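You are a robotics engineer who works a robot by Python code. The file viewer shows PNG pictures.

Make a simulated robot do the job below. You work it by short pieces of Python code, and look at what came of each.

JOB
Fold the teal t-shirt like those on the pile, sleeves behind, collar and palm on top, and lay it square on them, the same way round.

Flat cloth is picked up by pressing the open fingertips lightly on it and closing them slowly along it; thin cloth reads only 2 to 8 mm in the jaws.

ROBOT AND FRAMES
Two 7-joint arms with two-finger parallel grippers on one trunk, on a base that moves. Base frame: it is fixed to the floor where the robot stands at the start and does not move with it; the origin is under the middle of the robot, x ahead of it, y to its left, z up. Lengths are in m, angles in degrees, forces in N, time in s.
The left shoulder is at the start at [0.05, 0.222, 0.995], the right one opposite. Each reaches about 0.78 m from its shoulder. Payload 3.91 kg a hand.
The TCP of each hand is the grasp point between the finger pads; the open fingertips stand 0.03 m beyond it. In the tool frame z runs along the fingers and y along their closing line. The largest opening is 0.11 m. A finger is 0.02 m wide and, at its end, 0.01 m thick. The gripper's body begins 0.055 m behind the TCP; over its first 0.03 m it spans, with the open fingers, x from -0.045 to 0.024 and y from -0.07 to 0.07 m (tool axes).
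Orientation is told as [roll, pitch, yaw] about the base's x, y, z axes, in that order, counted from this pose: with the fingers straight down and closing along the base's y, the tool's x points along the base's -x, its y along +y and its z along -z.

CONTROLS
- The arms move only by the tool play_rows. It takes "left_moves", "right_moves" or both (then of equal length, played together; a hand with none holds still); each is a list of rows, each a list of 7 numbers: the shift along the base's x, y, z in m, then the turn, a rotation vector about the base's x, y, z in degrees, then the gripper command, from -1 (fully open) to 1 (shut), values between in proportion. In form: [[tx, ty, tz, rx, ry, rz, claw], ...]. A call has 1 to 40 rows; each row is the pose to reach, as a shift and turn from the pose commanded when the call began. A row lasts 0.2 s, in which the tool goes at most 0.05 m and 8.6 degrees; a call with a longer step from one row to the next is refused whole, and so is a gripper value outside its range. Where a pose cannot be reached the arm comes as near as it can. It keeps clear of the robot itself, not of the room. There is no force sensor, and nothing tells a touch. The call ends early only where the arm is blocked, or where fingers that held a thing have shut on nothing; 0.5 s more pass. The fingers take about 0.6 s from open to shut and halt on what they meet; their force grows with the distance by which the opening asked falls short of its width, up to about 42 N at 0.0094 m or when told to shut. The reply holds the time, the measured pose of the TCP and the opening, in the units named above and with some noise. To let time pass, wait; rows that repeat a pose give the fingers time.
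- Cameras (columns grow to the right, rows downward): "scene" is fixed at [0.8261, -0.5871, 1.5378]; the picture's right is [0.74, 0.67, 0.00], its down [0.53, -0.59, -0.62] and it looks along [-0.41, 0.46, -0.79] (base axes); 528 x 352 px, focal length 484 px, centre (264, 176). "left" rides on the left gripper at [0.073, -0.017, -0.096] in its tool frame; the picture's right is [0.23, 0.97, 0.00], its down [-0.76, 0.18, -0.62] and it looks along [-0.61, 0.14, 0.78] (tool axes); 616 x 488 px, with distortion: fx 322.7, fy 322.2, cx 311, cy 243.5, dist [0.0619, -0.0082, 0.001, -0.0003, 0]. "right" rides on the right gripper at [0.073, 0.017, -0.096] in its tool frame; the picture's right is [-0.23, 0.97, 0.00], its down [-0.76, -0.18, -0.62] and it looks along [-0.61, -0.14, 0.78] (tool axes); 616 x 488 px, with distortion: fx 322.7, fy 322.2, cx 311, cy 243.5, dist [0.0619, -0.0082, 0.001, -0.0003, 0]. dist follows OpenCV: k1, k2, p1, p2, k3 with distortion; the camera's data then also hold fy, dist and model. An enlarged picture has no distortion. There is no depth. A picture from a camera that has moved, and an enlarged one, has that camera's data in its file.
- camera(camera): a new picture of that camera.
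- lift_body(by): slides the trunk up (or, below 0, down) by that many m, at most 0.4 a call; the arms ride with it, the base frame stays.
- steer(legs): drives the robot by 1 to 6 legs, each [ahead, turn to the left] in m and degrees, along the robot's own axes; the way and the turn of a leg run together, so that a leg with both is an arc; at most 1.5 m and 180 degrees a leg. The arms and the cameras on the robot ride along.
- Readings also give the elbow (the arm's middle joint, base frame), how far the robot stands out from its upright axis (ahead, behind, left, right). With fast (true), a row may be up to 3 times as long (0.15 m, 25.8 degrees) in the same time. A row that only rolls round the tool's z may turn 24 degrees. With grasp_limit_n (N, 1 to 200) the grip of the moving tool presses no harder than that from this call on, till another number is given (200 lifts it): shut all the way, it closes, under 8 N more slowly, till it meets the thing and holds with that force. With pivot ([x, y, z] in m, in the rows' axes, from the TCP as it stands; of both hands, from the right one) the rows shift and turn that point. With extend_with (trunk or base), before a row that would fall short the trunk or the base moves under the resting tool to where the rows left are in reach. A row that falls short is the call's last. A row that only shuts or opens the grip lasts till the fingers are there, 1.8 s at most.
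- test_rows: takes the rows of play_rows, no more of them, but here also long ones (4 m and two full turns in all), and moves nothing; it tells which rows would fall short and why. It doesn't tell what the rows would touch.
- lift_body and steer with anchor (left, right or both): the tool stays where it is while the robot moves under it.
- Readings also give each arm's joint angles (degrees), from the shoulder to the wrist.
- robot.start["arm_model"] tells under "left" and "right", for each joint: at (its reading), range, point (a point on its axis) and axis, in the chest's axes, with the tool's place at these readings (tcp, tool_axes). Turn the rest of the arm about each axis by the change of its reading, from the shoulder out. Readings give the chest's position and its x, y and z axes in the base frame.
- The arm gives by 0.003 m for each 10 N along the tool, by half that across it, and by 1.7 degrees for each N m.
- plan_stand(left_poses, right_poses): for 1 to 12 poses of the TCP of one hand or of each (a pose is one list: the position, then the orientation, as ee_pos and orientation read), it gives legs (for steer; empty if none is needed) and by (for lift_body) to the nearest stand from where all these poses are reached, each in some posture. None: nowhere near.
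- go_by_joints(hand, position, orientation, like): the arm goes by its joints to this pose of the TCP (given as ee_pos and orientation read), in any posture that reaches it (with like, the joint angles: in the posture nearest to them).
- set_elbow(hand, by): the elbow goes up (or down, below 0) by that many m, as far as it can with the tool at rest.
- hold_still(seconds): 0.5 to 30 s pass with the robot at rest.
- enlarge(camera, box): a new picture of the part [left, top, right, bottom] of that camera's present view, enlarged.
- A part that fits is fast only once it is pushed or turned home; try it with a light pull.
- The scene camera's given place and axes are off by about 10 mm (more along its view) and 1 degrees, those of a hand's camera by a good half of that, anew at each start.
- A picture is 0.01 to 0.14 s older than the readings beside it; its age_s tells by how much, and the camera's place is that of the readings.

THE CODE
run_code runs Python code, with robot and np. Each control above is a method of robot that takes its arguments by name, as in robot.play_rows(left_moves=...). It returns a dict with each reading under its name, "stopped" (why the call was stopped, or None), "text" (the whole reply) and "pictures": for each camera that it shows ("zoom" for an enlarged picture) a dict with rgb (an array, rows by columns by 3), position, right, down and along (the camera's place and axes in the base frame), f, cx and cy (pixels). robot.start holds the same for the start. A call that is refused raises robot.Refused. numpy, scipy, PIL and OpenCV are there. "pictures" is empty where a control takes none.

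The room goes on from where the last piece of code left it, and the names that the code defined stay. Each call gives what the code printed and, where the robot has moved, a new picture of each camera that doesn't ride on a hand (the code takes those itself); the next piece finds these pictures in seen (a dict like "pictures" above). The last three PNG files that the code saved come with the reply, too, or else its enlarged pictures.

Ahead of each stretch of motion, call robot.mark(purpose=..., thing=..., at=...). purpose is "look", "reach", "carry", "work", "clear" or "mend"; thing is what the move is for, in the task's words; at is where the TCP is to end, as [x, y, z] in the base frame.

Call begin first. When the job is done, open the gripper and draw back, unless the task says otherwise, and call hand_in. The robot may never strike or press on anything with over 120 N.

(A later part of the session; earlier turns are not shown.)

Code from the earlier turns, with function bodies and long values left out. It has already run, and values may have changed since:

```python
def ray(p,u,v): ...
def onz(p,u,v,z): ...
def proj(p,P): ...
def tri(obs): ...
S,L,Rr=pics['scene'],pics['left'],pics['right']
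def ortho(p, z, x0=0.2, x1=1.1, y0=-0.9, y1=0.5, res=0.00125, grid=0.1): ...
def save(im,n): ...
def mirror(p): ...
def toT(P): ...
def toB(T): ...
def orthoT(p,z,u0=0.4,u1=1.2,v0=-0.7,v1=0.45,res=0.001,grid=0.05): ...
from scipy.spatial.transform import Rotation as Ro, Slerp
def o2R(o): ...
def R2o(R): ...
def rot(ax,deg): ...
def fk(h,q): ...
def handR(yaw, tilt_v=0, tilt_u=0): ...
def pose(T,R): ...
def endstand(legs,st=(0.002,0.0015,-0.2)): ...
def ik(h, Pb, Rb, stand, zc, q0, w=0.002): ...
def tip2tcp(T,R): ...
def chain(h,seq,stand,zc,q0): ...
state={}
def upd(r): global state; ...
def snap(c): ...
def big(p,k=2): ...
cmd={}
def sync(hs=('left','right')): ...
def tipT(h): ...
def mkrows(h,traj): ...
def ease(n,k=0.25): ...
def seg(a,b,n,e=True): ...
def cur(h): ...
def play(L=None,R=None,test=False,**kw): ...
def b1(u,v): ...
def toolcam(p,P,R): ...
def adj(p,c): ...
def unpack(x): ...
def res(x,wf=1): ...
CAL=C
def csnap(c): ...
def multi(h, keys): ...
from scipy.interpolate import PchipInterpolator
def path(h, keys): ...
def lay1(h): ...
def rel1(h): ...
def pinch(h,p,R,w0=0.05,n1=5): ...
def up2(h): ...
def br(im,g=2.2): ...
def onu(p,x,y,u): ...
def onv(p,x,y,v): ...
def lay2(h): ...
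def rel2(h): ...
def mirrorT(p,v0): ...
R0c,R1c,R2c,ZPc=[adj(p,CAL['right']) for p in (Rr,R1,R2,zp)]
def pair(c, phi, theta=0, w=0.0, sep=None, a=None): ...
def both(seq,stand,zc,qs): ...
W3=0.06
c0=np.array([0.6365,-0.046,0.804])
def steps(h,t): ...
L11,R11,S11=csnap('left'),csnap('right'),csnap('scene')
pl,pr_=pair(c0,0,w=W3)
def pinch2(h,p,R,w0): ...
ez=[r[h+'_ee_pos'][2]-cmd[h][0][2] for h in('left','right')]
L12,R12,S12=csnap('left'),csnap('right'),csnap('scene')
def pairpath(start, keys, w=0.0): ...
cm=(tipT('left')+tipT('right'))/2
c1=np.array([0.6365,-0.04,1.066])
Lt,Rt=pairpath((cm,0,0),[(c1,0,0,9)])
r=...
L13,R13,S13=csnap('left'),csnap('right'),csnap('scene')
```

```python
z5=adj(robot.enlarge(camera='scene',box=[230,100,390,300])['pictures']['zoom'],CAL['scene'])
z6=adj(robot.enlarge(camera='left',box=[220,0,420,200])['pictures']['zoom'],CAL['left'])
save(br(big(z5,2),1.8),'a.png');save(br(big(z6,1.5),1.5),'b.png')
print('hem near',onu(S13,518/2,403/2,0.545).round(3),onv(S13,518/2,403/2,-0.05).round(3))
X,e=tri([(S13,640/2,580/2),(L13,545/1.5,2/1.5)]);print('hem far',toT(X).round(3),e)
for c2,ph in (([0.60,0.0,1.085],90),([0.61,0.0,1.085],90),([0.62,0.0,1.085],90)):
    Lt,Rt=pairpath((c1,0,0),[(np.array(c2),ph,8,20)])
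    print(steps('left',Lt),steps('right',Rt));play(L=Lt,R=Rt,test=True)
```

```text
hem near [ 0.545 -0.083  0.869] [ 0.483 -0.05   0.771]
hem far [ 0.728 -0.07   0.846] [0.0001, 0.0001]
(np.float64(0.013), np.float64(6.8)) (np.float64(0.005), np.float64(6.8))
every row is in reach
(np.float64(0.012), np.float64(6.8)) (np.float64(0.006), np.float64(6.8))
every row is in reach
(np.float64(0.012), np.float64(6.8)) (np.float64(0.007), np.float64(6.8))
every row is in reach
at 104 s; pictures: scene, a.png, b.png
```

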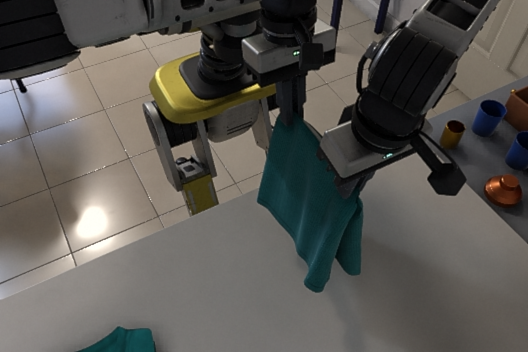

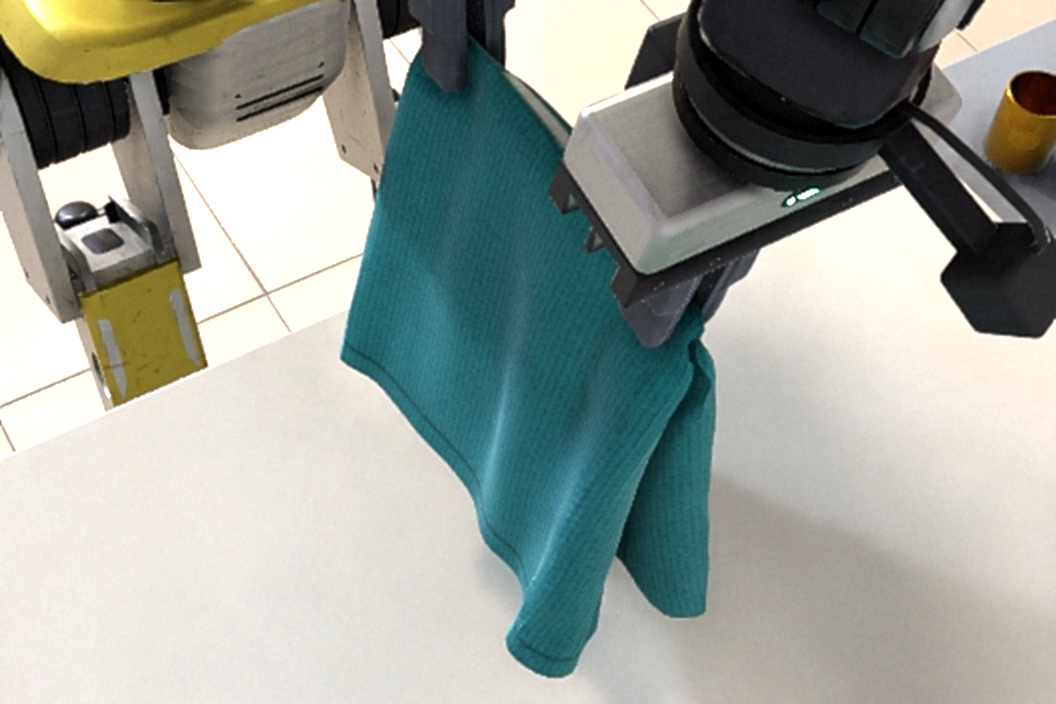

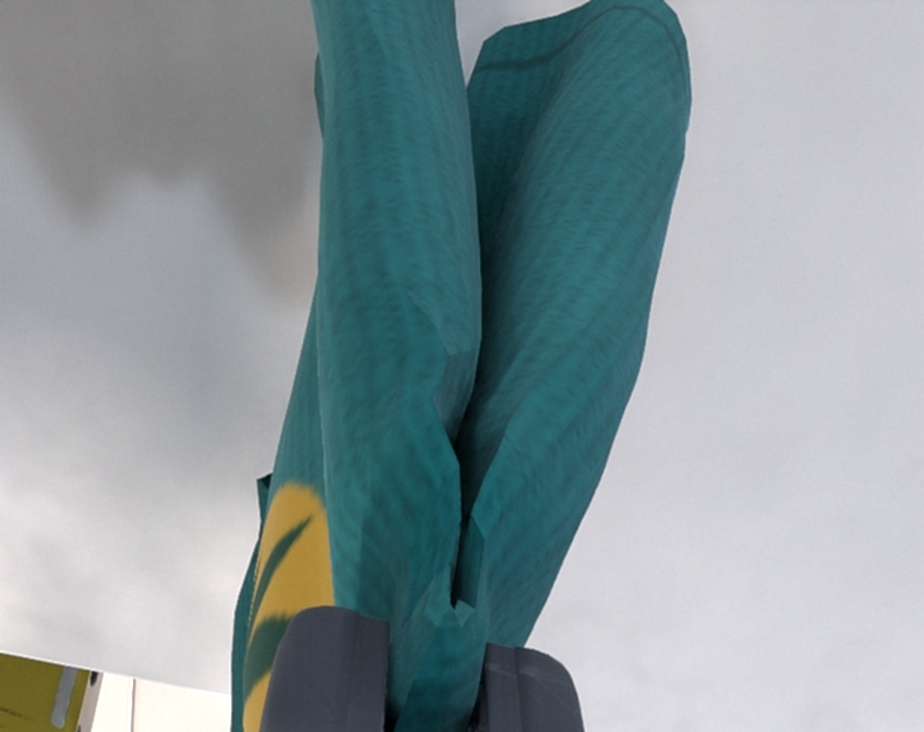

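```python
c2=np.array([0.60,0.0,1.085])
Lt,Rt=pairpath((c1,0,0),[(c2,90,8,20)])
robot.mark(purpose='carry',thing='folded teal t-shirt',at=list(map(float,toB([0.635,-0.36,1.115]))))
r=play(L=Lt,R=Rt)
b=state['robot x, y, heading']
legs=[[-0.07,-90],[0.385,0],[0.115,88]]
print(endstand(legs,b))
if not r['stopped'] and min(r['left_width'],r['right_width'])>0.004:
    r=upd(robot.steer(legs=legs));sync()
    if r['stopped']: print(r['text'])
L14,R14,S14=csnap('left'),csnap('right'),csnap('scene')
save(br(big(L14,1.5),1.4),'a.png');save(br(big(R14,1.5),1.4),'b.png');save(br(big(S14,2),1.6),'c.png')
```

```text
left: tcpT [0.6039 0.0748 1.1147] tipT [0.5997 0.0697 1.0854] o [-8.3, -9.7, -106.8] w 0.0082 q [142.0, 30.1, -121.7, 115.0, -37.4, 68.6, 152.7]
right: tcpT [ 0.604  -0.0745  1.1146] tipT [ 0.6    -0.0693  1.0853] o [-7.9, 9.8, -109.5] w 0.0068 q [103.9, 36.2, -78.0, 115.5, -61.8, 94.0, -5.1]
base T [0.2834 0.0004] hd 0.1 chest z 1.1643 t 108.2 stopped None
  left error T mm [-0.2  0.1  0.4]
  right error T mm [-0.1  0.2  0.3]
(array([ 0.312, -0.415]), np.float64(-1.9))
left: tcpT [ 0.6284 -0.3595  1.1142] tipT [ 0.624  -0.3644  1.0849] o [-8.2, -9.7, -109.4] w 0.0078 q [141.9, 30.2, -121.7, 115.1, -37.5, 68.6, 152.7]
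right: tcpT [ 0.6214 -0.5094  1.1152] tipT [ 0.6176 -0.5041  1.0859] o [-7.9, 9.8, -111.8] w 0.0065 q [103.9, 36.3, -77.8, 115.5, -61.7, 94.1, -5.3]
base T [ 0.3005 -0.4203] hd -2.5 chest z 1.1643 t 118.4 stopped None
at 119 s; pictures: scene, a.png, b.png, c.png
```

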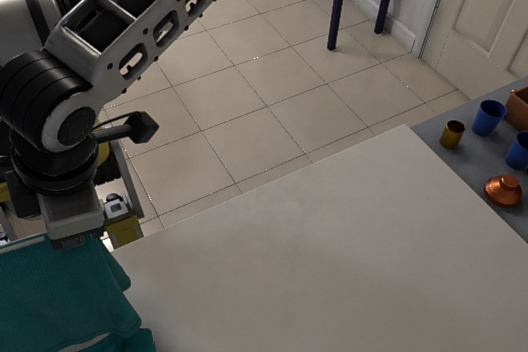

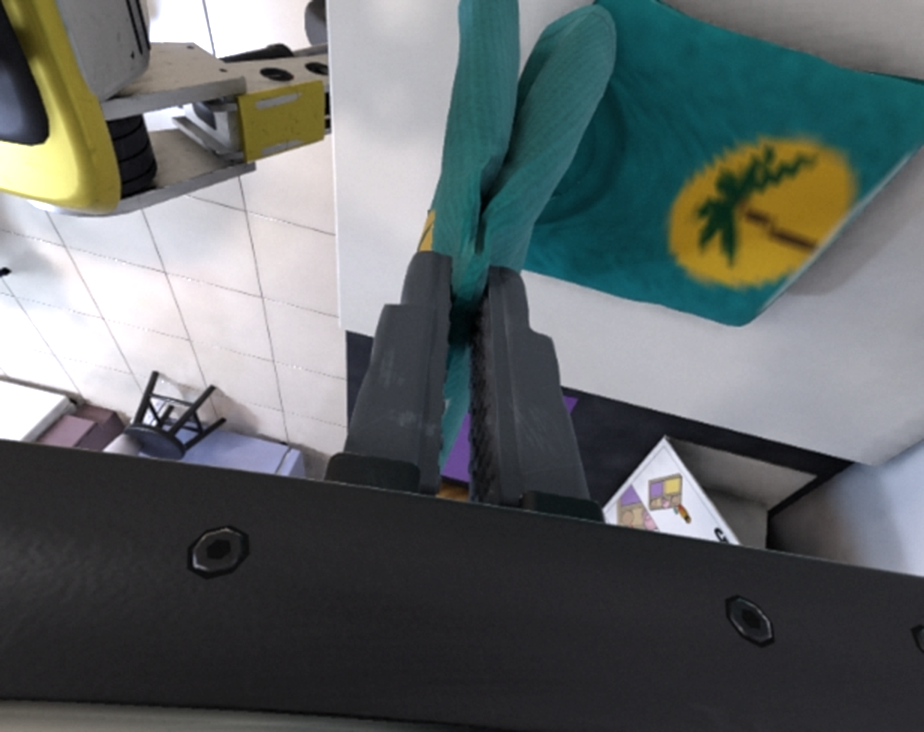

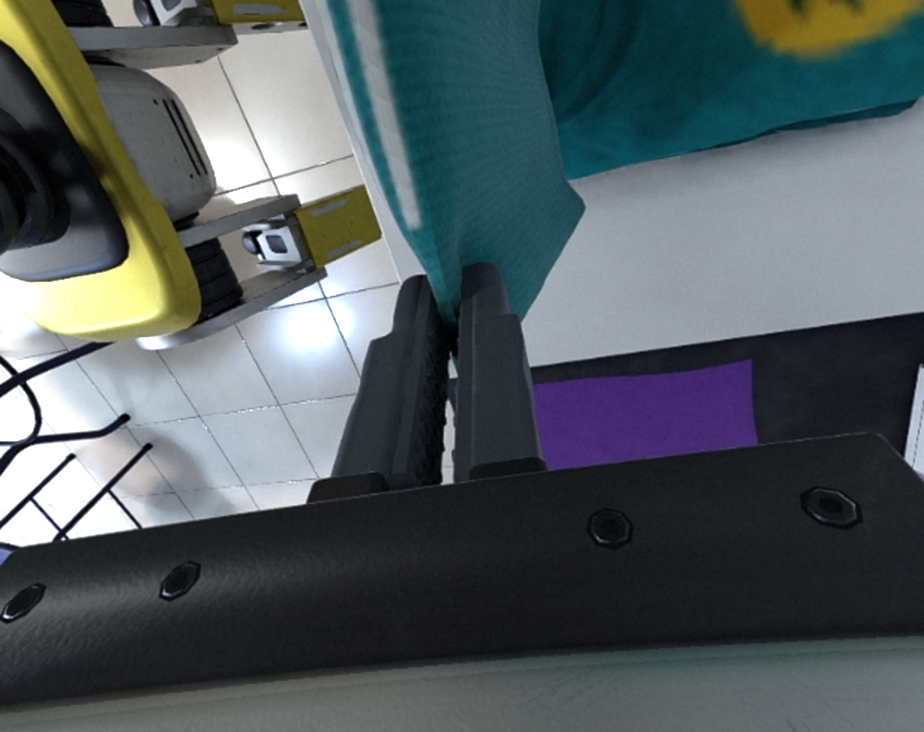

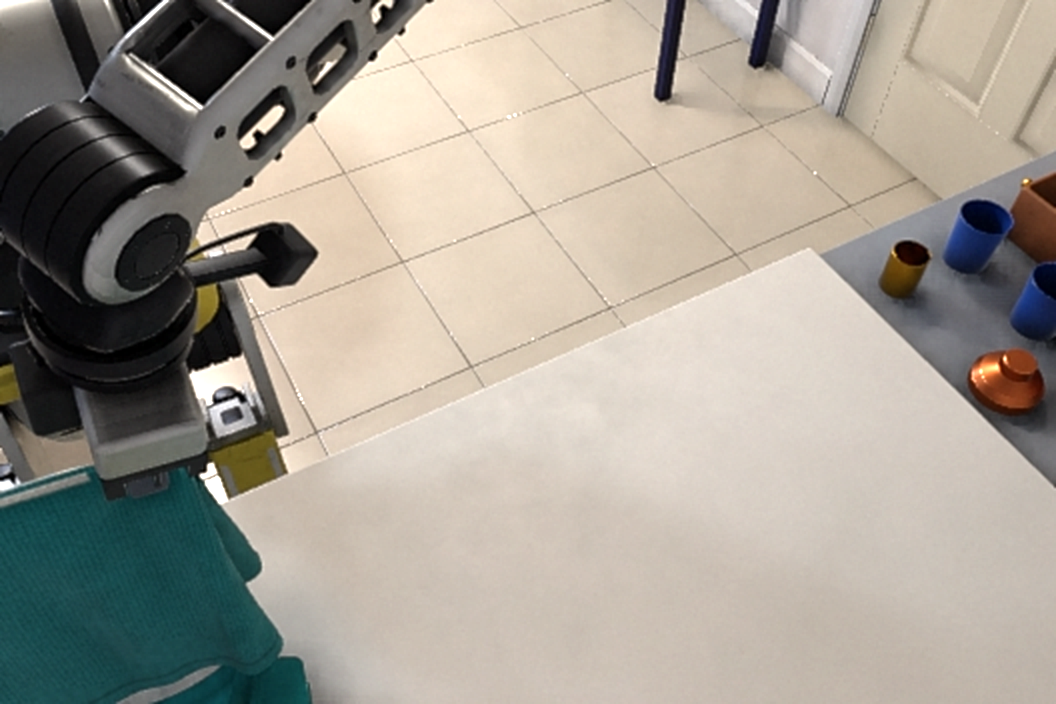

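```python
save(br(np.hstack([orthoT(L14,0.829,0.58,0.92,-0.56,-0.30,0.0005,0.02),orthoT(R14,0.829,0.58,0.92,-0.56,-0.30,0.0005,0.02)]),1.5),'a.png')
X,e=tri([(S14,281/2,650/2),(L14,603/1.5,8/1.5)]);print('hem left',toT(X).round(3),e)
cm=(tipT('left')+tipT('right'))/2;d=tipT('left')-tipT('right');ph0=np.degrees(np.arctan2(d[1],d[0]));print(cm,ph0,np.linalg.norm(d))
c3=np.array([0.578,-0.426,1.036])
Lt,Rt=pairpath((cm,ph0,8),[(c3,88,10,6)])
print(steps('left',Lt),steps('right',Rt));play(L=Lt,R=Rt,test=True)
qs=[state['left_joint angles'],state['right_joint angles']]
_=both([('start',pair([0.62,-0.427,1.036],88,10)),('mid',pair([0.72,-0.43,0.94],88,20)),('end',pair([0.847,-0.435,0.842],88,25))],(0.345,-0.422,-2.5),1.165,qs)
```

```text
hem left [ 0.653 -0.339  0.856] [0.0009, 0.0009]
[ 0.62084866 -0.43423534  1.08542477] 87.37707838694696 0.1398392782315933
(np.float64(0.016), np.float64(0.5)) (np.float64(0.016), np.float64(0.5))
every row is in reach
  left start    err    0 margin    7 [ 134.   36. -117.  128.  -48.   64.  165.] elbow [ 0.6  -0.05  1.33]
  left mid      err    0 margin   22 [ 104.   31. -112.   99.  -57.   74.  150.] elbow [ 0.67 -0.08  1.22]
  left end      err    0 margin   24 [  80.    8. -101.   38.  -65.   91.  121.] elbow [ 0.7  -0.2   1.11]
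  right start    err    0 margin   18 [109.  38. -92. 126. -61.  80.  -3.] elbow [ 0.61 -0.82  1.25]
  right mid      err    0 margin   33 [  94.   30. -100.   97.  -65.   82.  -25.] elbow [ 0.65 -0.79  1.18]
  right end      err    0 margin   22 [ 79.   4. -98.  33. -68.  93. -60.] elbow [ 0.68 -0.66  1.11]
at 119 s; pictures: scene, a.png
```

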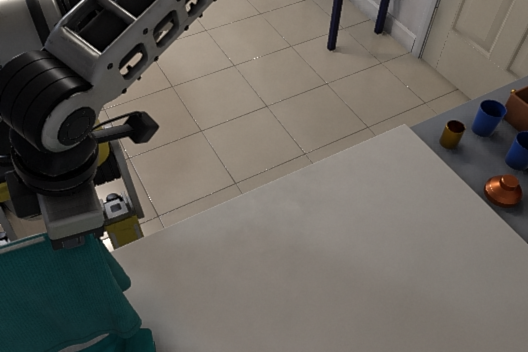

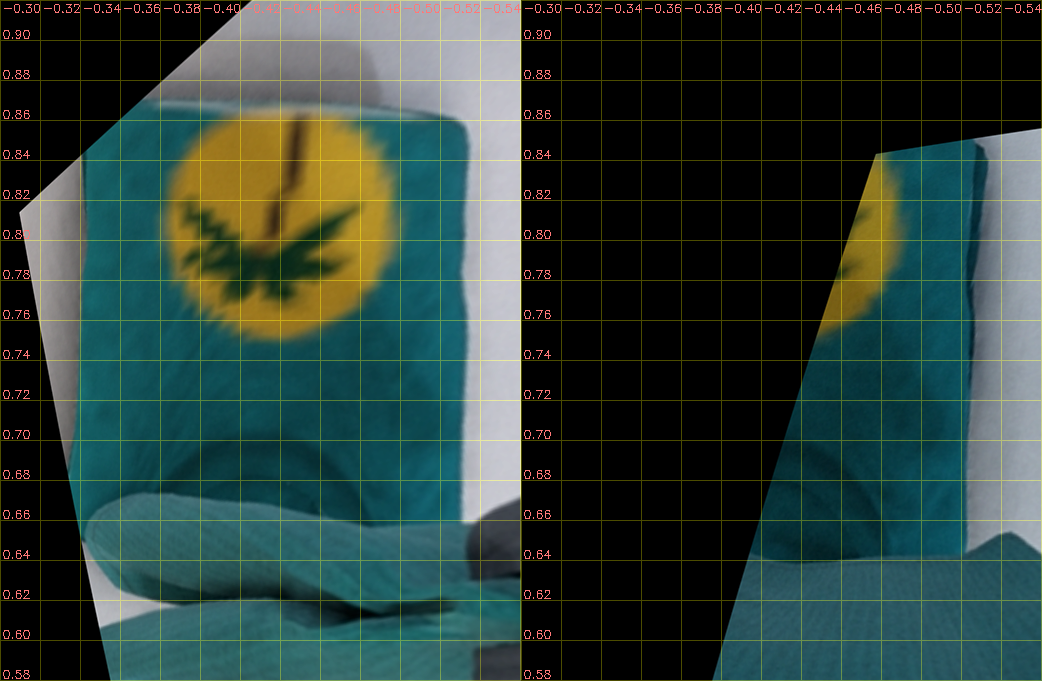

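```python
c3=np.array([0.573,-0.426,1.038])
Lt,Rt=pairpath((cm,ph0,8),[(np.array([0.585,-0.428,1.075]),87.8,9,4),(c3,88,10,4)])
r=play(L=Lt,R=Rt,test=True)
if 'every row is in reach' in r['text']:
    robot.mark(purpose='carry',thing='folded teal t-shirt onto the pile',at=list(map(float,toB([0.625,-0.355,1.067]))))
    r=play(L=Lt,R=Rt)
    r=upd(robot.steer(legs=[[0.048,0]]));sync()
L15,R15,S15=csnap('left'),csnap('right'),csnap('scene')
z5=adj(robot.enlarge(camera='scene',box=[0,220,200,352])['pictures']['zoom'],CAL['scene'])
save(br(big(L15,1.5),1.4),'a.png');save(br(big(R15,1.5),1.4),'b.png');save(br(big(z5,2),1.8),'c.png')
```

```text
every row is in reach
left: tcpT [ 0.5803 -0.3513  1.0668] tipT [ 0.5752 -0.3563  1.0377] o [-9.9, -9.8, -108.2] w 0.0078 q [141.9, 32.0, -124.8, 128.4, -41.4, 58.5, 159.6]
right: tcpT [ 0.5768 -0.5008  1.0672] tipT [ 0.5717 -0.4954  1.0381] o [-10.4, 9.9, -111.6] w 0.0065 q [99.0, 37.2, -80.1, 126.3, -65.0, 87.7, 1.6]
base T [ 0.3005 -0.4203] hd -2.4 chest z 1.1643 t 121.5 stopped None
  left error T mm [-0.4  0.3 -0.3]
  right error T mm [1.3 0.1 0.1]
left: tcpT [ 0.6279 -0.3532  1.0672] tipT [ 0.6224 -0.3582  1.0381] o [-10.4, -9.9, -108.2] w 0.0078 q [141.5, 32.2, -124.7, 128.0, -41.0, 58.8, 159.1]
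right: tcpT [ 0.6232 -0.5027  1.0673] tipT [ 0.6181 -0.4974  1.0382] o [-10.3, 9.8, -111.8] w 0.0065 q [99.1, 37.2, -80.1, 126.5, -65.0, 87.7, 1.9]
base T [ 0.3468 -0.4239] hd -2.3 chest z 1.1643 t 123.2 stopped None
at 124 s; pictures: scene, a.png, b.png, c.png
```

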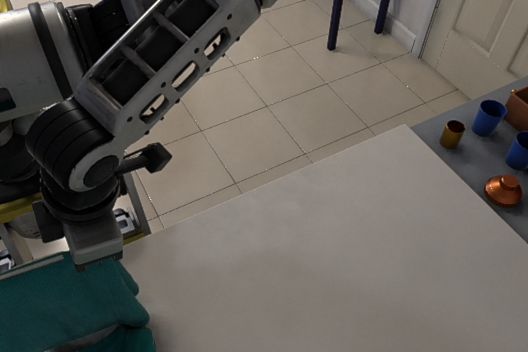

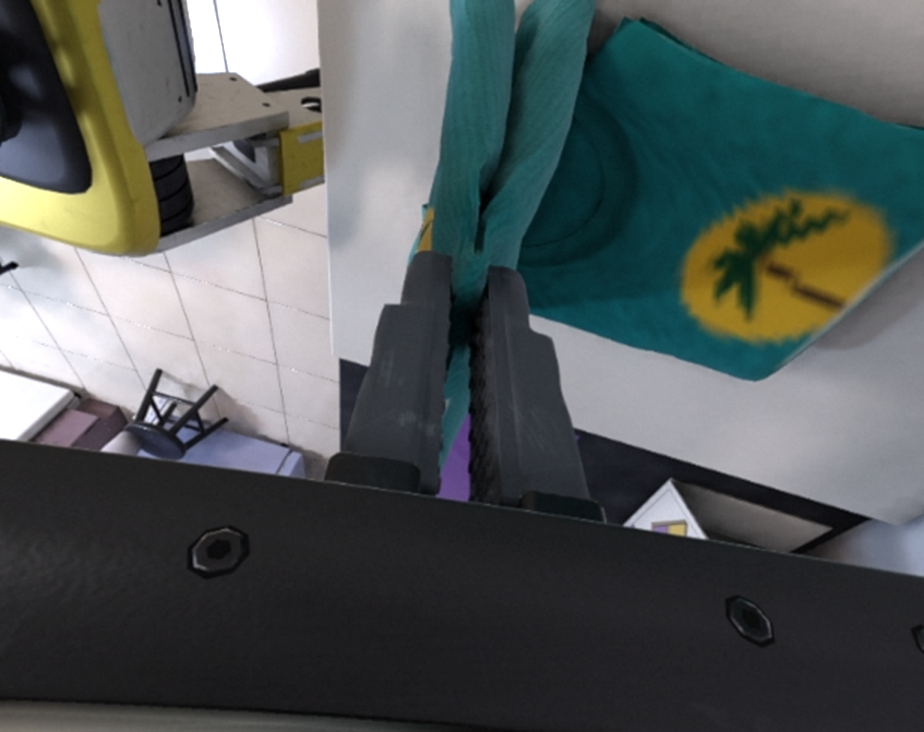

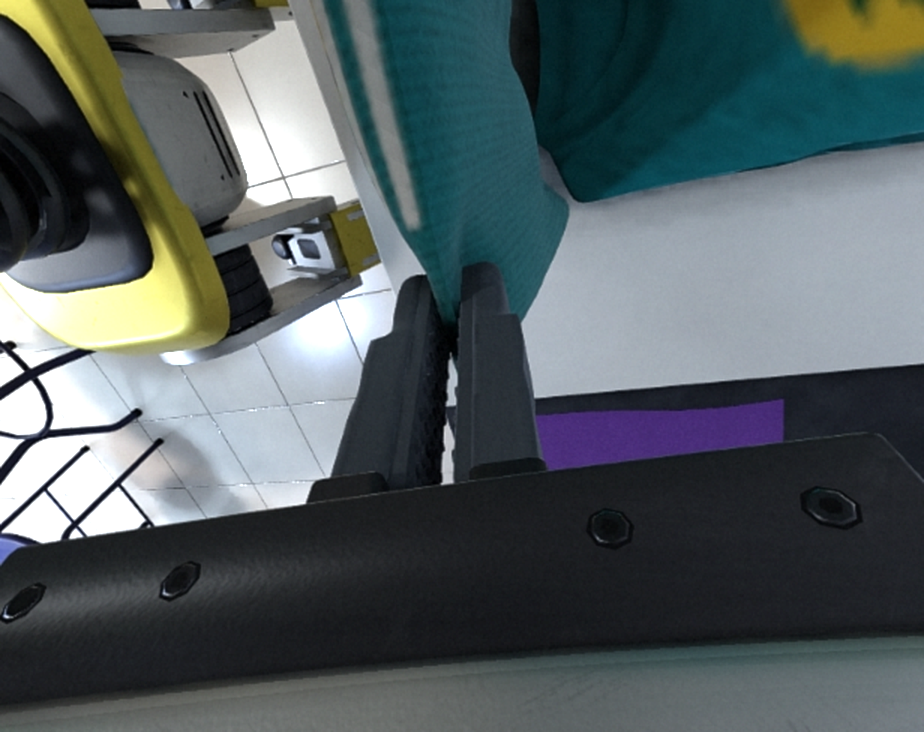

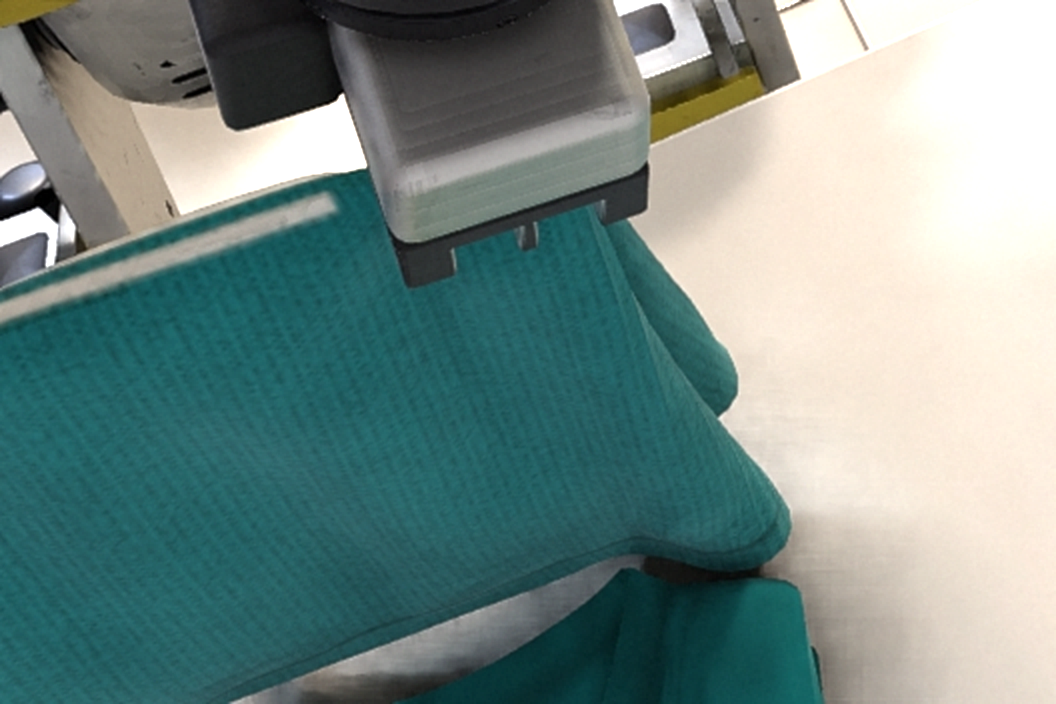

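```python
cm=(tipT('left')+tipT('right'))/2;d=tipT('left')-tipT('right');ph0=np.degrees(np.arctan2(d[1],d[0]));print(cm,ph0)
c4=np.array([0.836,-0.435,0.847])
Lt,Rt=pairpath((cm,ph0,10),[(np.array([0.668,-0.429,1.014]),88,14,4),(np.array([0.722,-0.431,0.962]),88,19,4),(np.array([0.78,-0.433,0.90]),88,23,4),(c4,88,25,6)])
print(steps('left',Lt),steps('right',Rt))
r=play(L=Lt,R=Rt,test=True)
if 'every row is in reach' in r['text']:
    robot.mark(purpose='carry',thing='folded teal t-shirt onto the pile',at=list(map(float,tip2tcp(*Lt[-1][:2]))))
    r=play(L=Lt,R=Rt)
L16,R16,S16=csnap('left'),csnap('right'),csnap('scene')
z5=adj(robot.enlarge(camera='scene',box=[40,270,200,352])['pictures']['zoom'],CAL['scene'])
save(br(big(L16,1.5),1.4),'a.png');save(br(big(R16,1.5),1.4),'b.png');save(br(big(z5,2),1.8),'c.png')
```

```text
[ 0.62028292 -0.42779539  1.0381732 ] 88.2320979973367
(np.float64(0.023), np.float64(1.3)) (np.float64(0.023), np.float64(1.3))
every row is in reach
left: tcpT [ 0.8496 -0.3618  0.8788] tipT [ 0.8366 -0.3665  0.8522] o [-25.9, -9.1, -105.8] w 0.0068 q [90.7, 8.0, -124.8, 47.4, -41.6, 82.5, 119.8]
right: tcpT [ 0.845  -0.5092  0.8791] tipT [ 0.8324 -0.5035  0.8525] o [-25.9, 9.2, -114.2] w 0.0068 q [77.7, 8.9, -90.6, 44.2, -73.7, 94.6, -53.5]
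base T [ 0.3469 -0.4239] hd -2.3 chest z 1.1647 t 129.0 stopped None
  left error T mm [-1.5 -1.   5. ]
  right error T mm [-0.9  0.9  5.3]
at 129 s; pictures: scene, a.png, b.png, c.png
```

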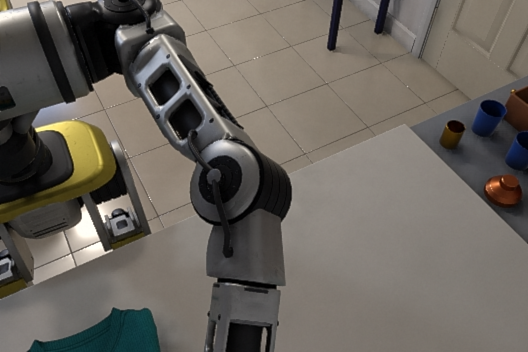

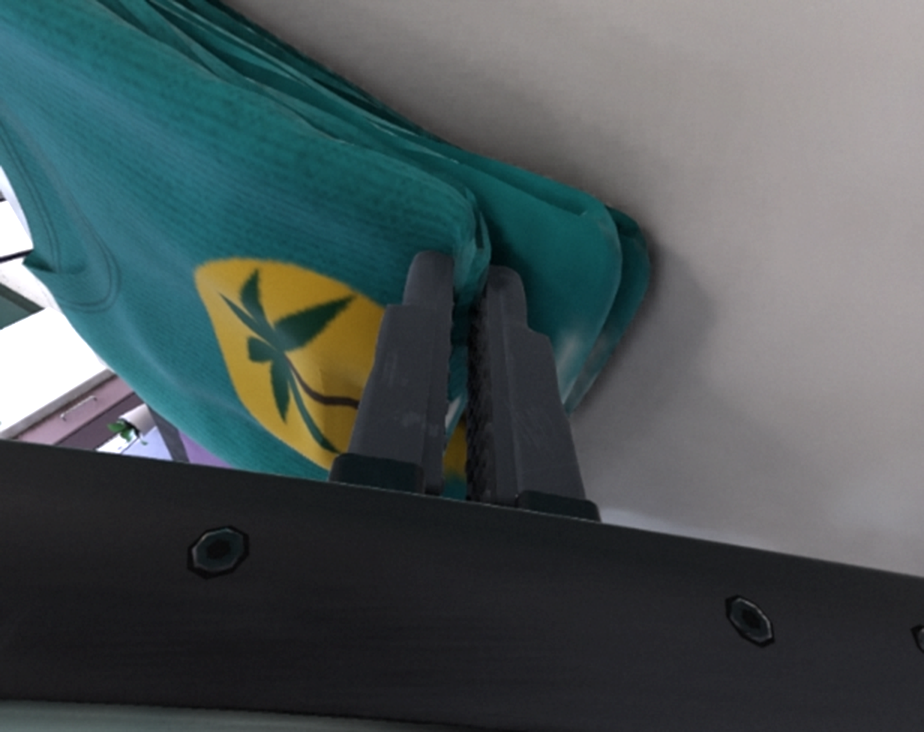

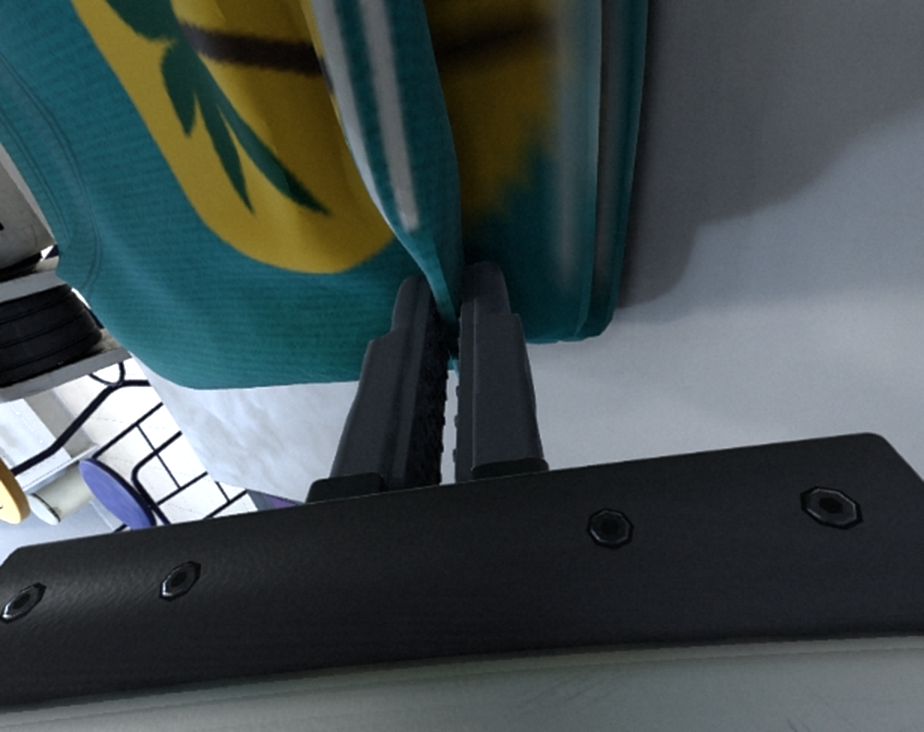

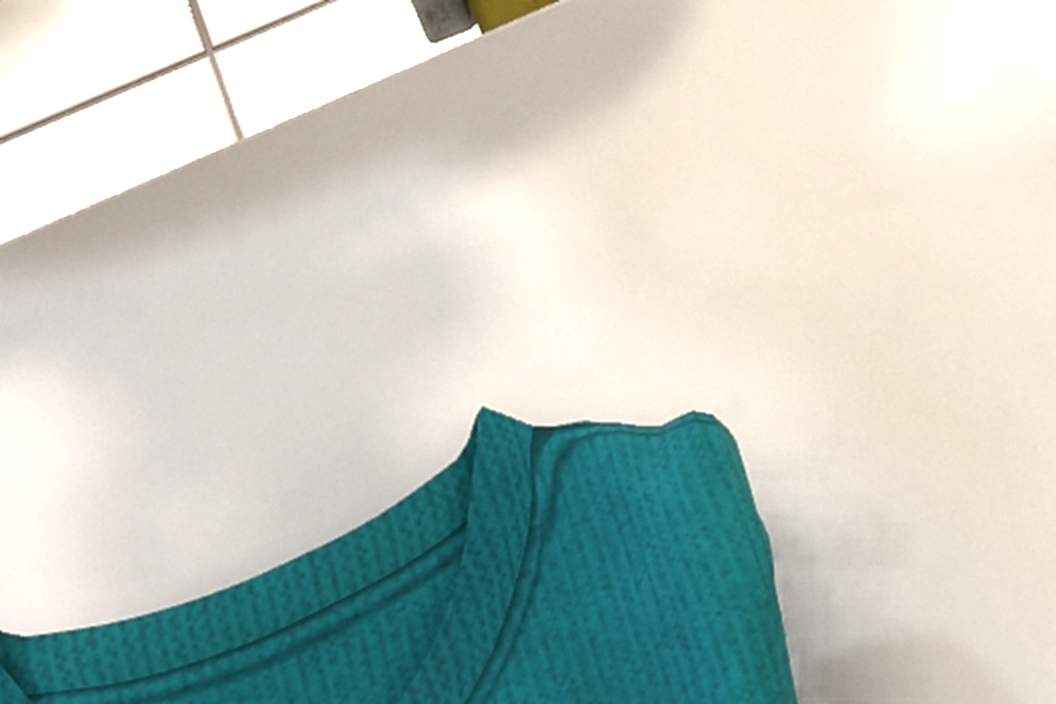

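```python
ims=[]
for zz in (0.83,0.838,0.846):
    ims.append(np.hstack([orthoT(p,zz,0.74,0.89,-0.55,-0.32,0.0006,0.02) for p in (ZPc,L15,R16)]))
save(br(np.vstack(ims),1.7),'a.png')
S0c=adj(S,CAL['scene'])
save(br(np.hstack([orthoT(S0c,0.832,0.57,0.72,-0.53,-0.29,0.0005,0.02),orthoT(S16,0.85,0.57,0.72,-0.53,-0.29,0.0005,0.02)]),1.8),'b.png')
save(br(np.hstack([orthoT(L16,0.84,0.58,0.92,-0.56,-0.30,0.0005,0.02),orthoT(R16,0.84,0.58,0.92,-0.56,-0.30,0.0005,0.02)]),1.8),'c.png')
X,e=tri([(S16,27,339),(L16,24/1.5,259/1.5)]);print('collar tip right',toT(X).round(3),e)
X,e=tri([(S16,27,339),(R16,56/1.5,274/1.5)]);print('collar tip right',toT(X).round(3),e)
```

```text
collar tip right [ 0.588 -0.493  0.847] [0.003, 0.003]
collar tip right [ 0.596 -0.487  0.855] [0.0063, 0.0063]
at 129 s; pictures: a.png, b.png, c.png
```

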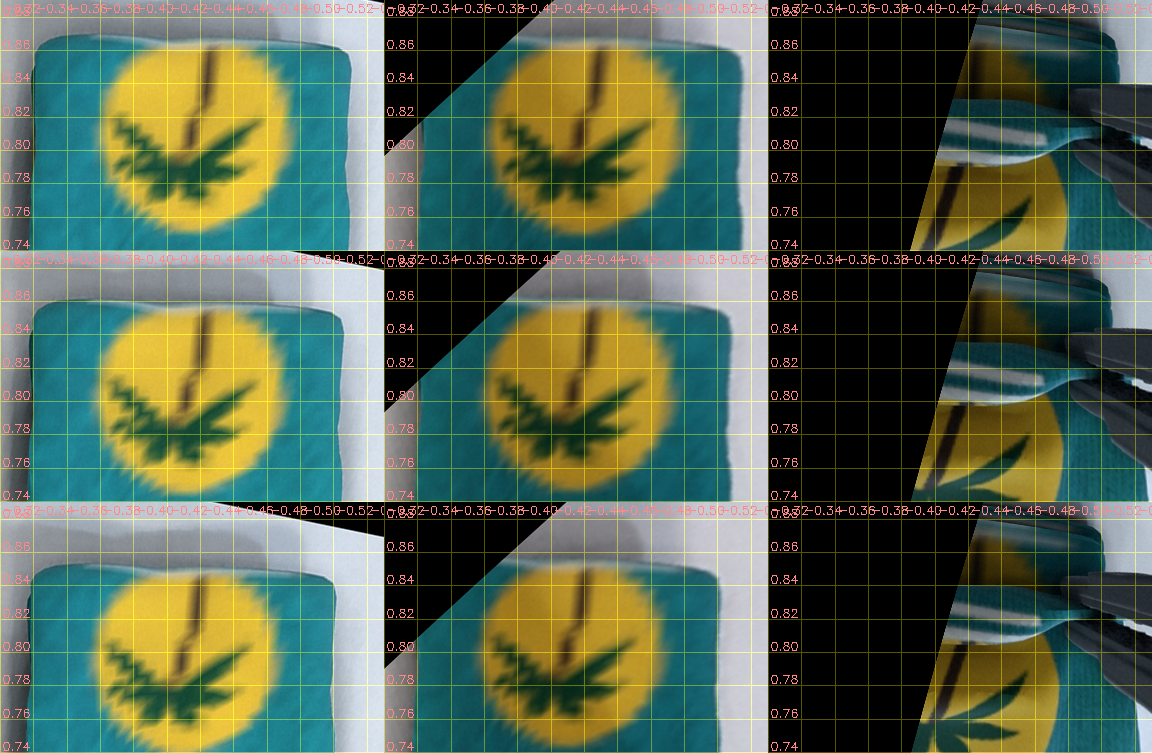

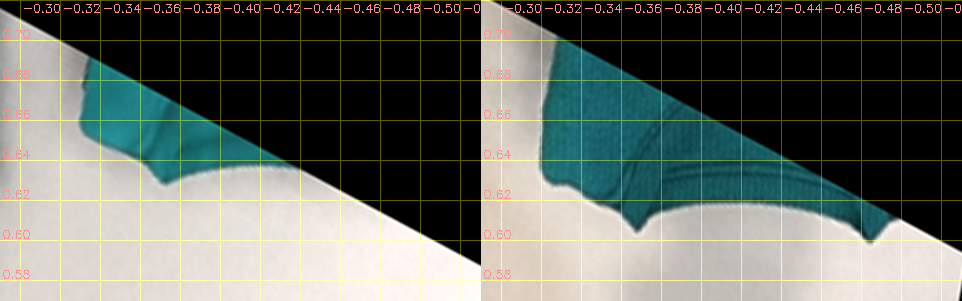

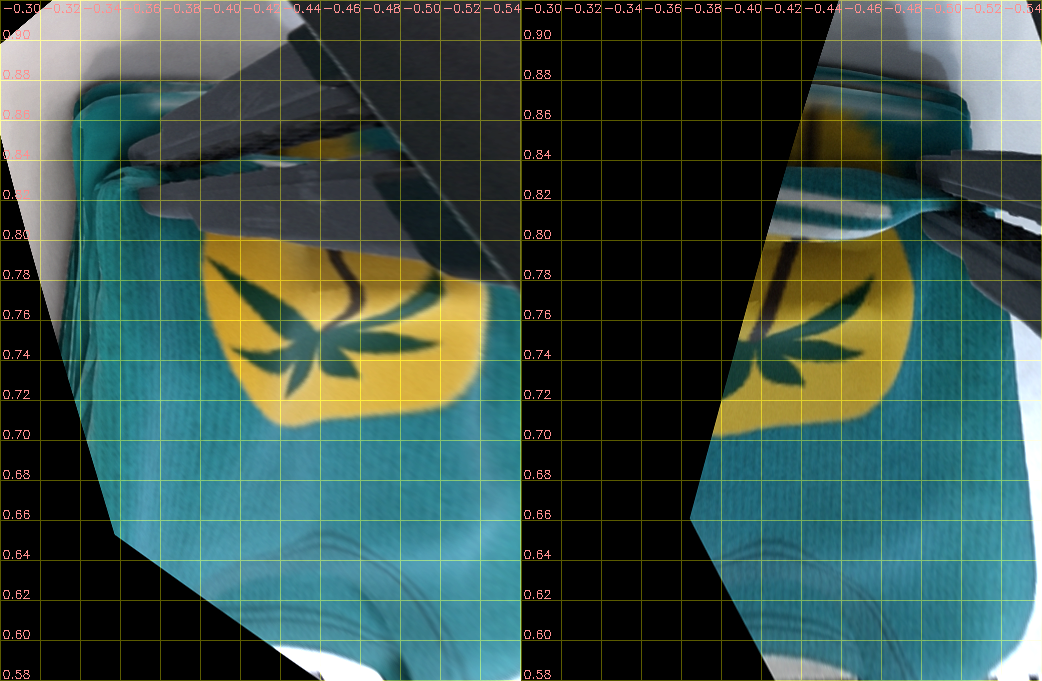

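```python
keys=[([0.840,-0.435,0.856],25,0.0,2),([0.854,-0.4355,0.856],25,0.0,3)]
def kp(keys):
    P=[(pair(np.array(c),88,th,w),n) for c,th,w,n in keys]
    return path('left',[(*p[0],n) for p,n in P]),path('right',[(*p[1],n) for p,n in P])
Lt,Rt=kp(keys)
r=play(L=Lt,R=Rt,test=True)
if 'every row is in reach' in r['text']:
    robot.mark(purpose='carry',thing='folded teal t-shirt square on the pile',at=list(map(float,tip2tcp(*Lt[-1][:2]))))
    r=play(L=Lt,R=Rt)
L17,R17,S17=csnap('left'),csnap('right'),csnap('scene')
save(br(np.hstack([orthoT(S0c,0.832,0.57,0.72,-0.53,-0.29,0.0005,0.02),orthoT(S17,0.85,0.57,0.72,-0.53,-0.29,0.0005,0.02)]),1.8),'c.png')
save(br(big(L17,1.5),1.4),'a.png');save(br(big(R17,1.5),1.6),'b.png')
```

```text
every row is in reach
left: tcpT [ 0.8686 -0.3613  0.8835] tipT [ 0.856  -0.366   0.8567] o [-25.4, -9.0, -105.8] w 0.0065 q [89.1, 4.7, -124.3, 38.2, -41.5, 86.6, 116.5]
right: tcpT [ 0.8627 -0.5106  0.8838] tipT [ 0.8504 -0.505   0.857 ] o [-25.3, 9.0, -114.2] w 0.0065 q [78.7, 4.6, -90.6, 34.8, -74.1, 96.4, -58.2]
base T [ 0.3469 -0.4239] hd -2.3 chest z 1.1645 t 130.9 stopped None
  left error T mm [-0.4  0.   0.7]
  right error T mm [-1.2  0.   1. ]
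at 131 s; pictures: scene, c.png, a.png, b.png
```

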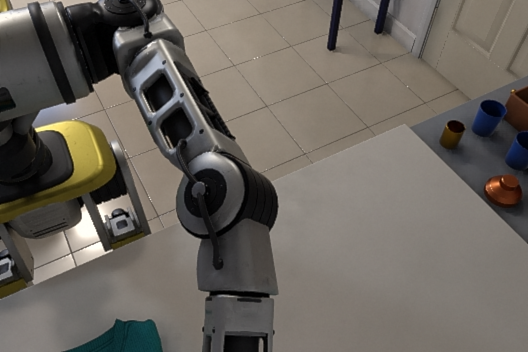

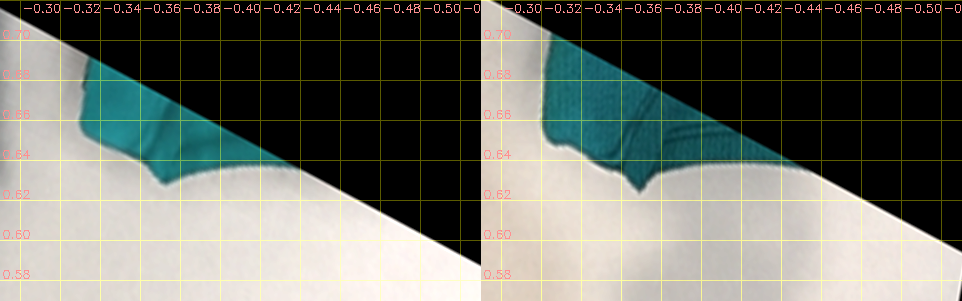

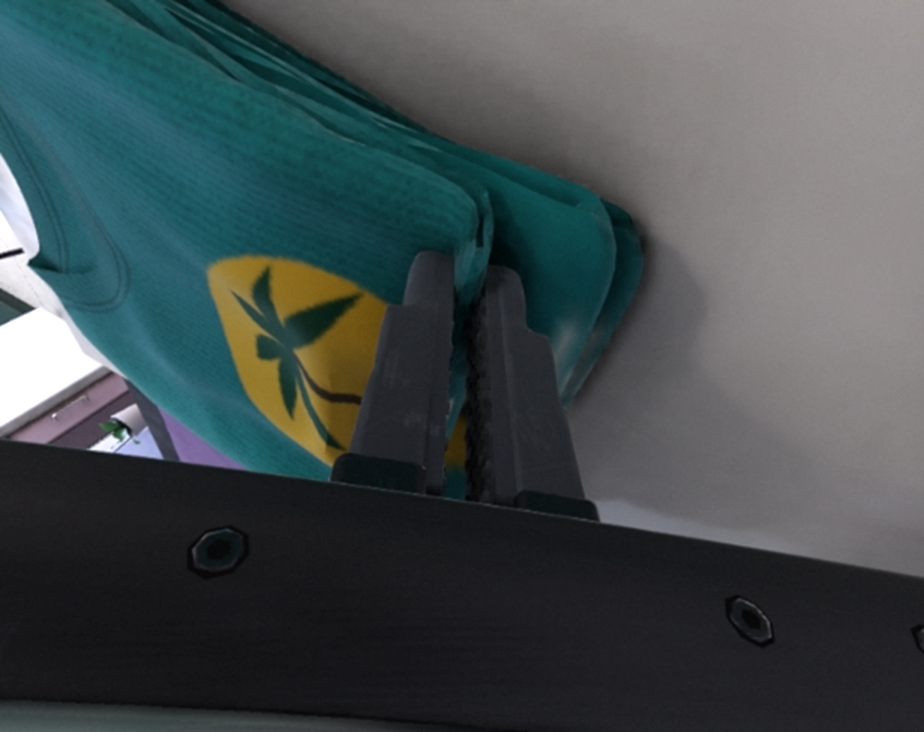

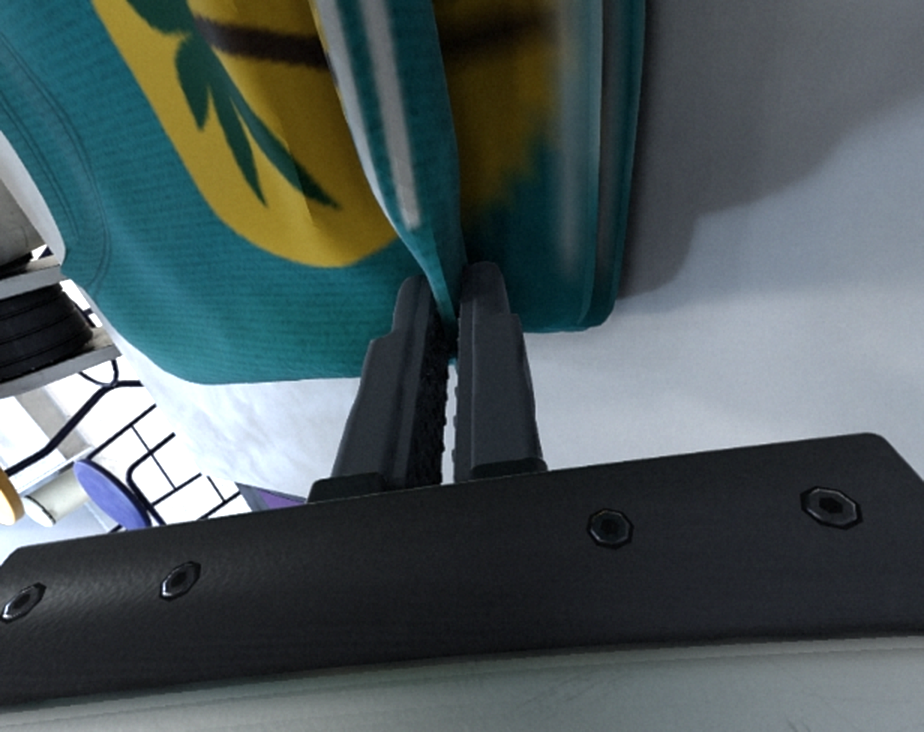

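```python
# pile top height from the earlier pictures, by matching the print between views
def gray(im): 
    im=im.astype(np.float32);return (im[...,0]-im[...,2])/(im.sum(-1)+30)
def ncc(a,b):
    a=a-a.mean();b=b-b.mean();return float((a*b).sum()/np.sqrt((a*a).sum()*(b*b).sum()))
R5c=None
pairs={'ZP-L15':(ZPc,L15),'ZP-L14':(ZPc,L14),'ZP-R2':(ZPc,R2c),'L15-R2':(L15,R2c)}
for n,(p,q) in pairs.items():
    box=(0.745,0.795,-0.49,-0.39) if 'R2' in n else (0.745,0.85,-0.49,-0.37)
    sc=[(round(ncc(gray(orthoT(p,zz,*box,0.0008,0)),gray(orthoT(q,zz,*box,0.0008,0))),3),round(zz,3)) for zz in np.arange(0.81,0.87,0.002)]
    print(n,max(sc))
zl=adj(robot.enlarge(camera='left',box=[60,0,460,320])['pictures']['zoom'],CAL['left'])
save(br(big(zl,1.8),1.9),'a.png')
ims=[]
for zz in (0.815,0.83,0.844):
    ims.append(np.hstack([orthoT(p,zz,0.79,0.93,-0.55,-0.31,0.0008,0.02) for p in (L16,R16,L17,R17)]))
save(br(np.vstack(ims),2.2),'b.png')
```

```text
ZP-L15 (0.968, np.float64(0.836))
ZP-L14 (0.976, np.float64(0.834))
ZP-R2 (0.987, np.float64(0.834))
L15-R2 (0.969, np.float64(0.832))
at 131 s; pictures: a.png, b.png
```

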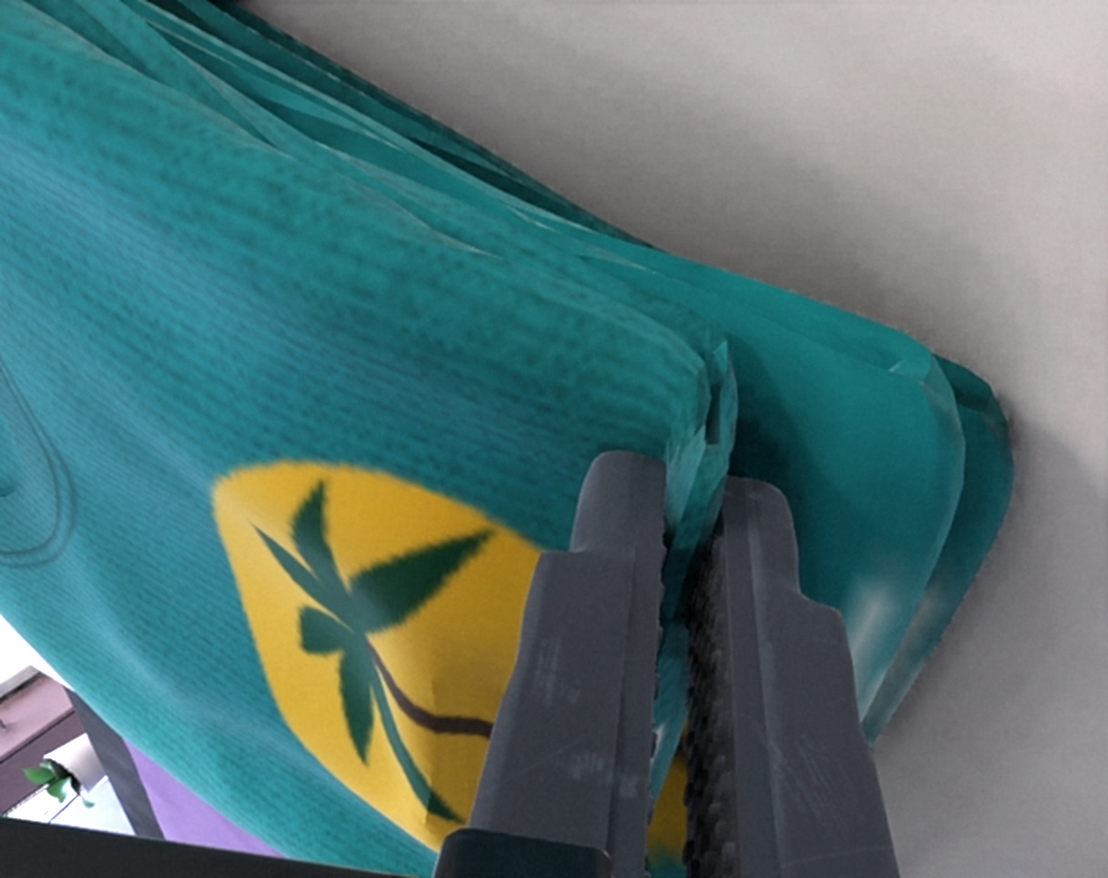

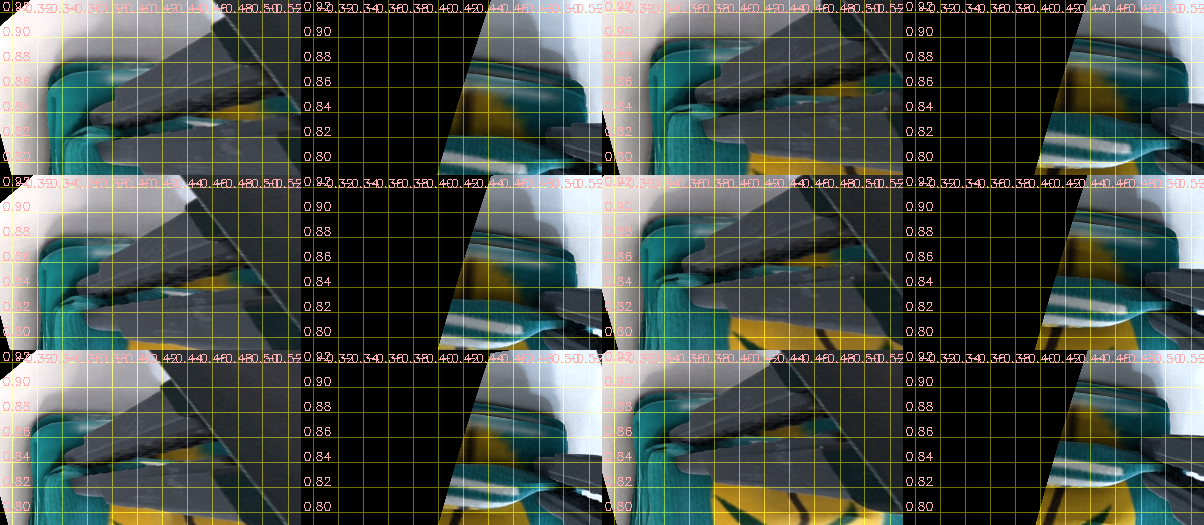

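```python
Lt,Rt=kp([([0.853,-0.4355,0.875],22,0.0,2),([0.858,-0.4357,0.890],20,0.0,2),([0.868,-0.436,0.890],18,0.0,3)])
r=play(L=Lt,R=Rt,test=True)
if 'every row is in reach' in r['text']:
    robot.mark(purpose='mend',thing='folded teal t-shirt square on the pile',at=list(map(float,tip2tcp(*Lt[-1][:2]))))
    r=play(L=Lt,R=Rt)
L18,R18,S18=csnap('left'),csnap('right'),csnap('scene')
save(br(big(L18,1.5),1.6),'a.png')
save(br(np.vstack([np.hstack([orthoT(p,0.83,0.79,0.93,-0.55,-0.31,0.0005,0.02) for p in ps]) for ps in ((L17,R17),(L18,R18))]),2.2),'b.png')
save(br(np.hstack([orthoT(S17,0.85,0.57,0.72,-0.53,-0.29,0.0005,0.02),orthoT(S18,0.85,0.57,0.72,-0.53,-0.29,0.0005,0.02)]),1.8),'c.png')
```

```text
every row is in reach
left: tcpT [ 0.8795 -0.3617  0.9177] tipT [ 0.8701 -0.3666  0.8896] o [-18.4, -9.6, -106.9] w 0.0061 q [96.1, 9.0, -124.0, 49.1, -43.8, 80.1, 120.5]
right: tcpT [ 0.8743 -0.511   0.9187] tipT [ 0.8652 -0.5055  0.8906] o [-18.5, 9.6, -112.9] w 0.0065 q [82.7, 9.8, -89.7, 46.0, -75.7, 93.1, -53.2]
base T [ 0.3469 -0.4239] hd -2.3 chest z 1.1645 t 132.7 stopped None
  left error T mm [-0.2 -0.1 -0.4]
  right error T mm [-0.2 -0.1  0.6]
at 133 s; pictures: scene, a.png, b.png, c.png
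```

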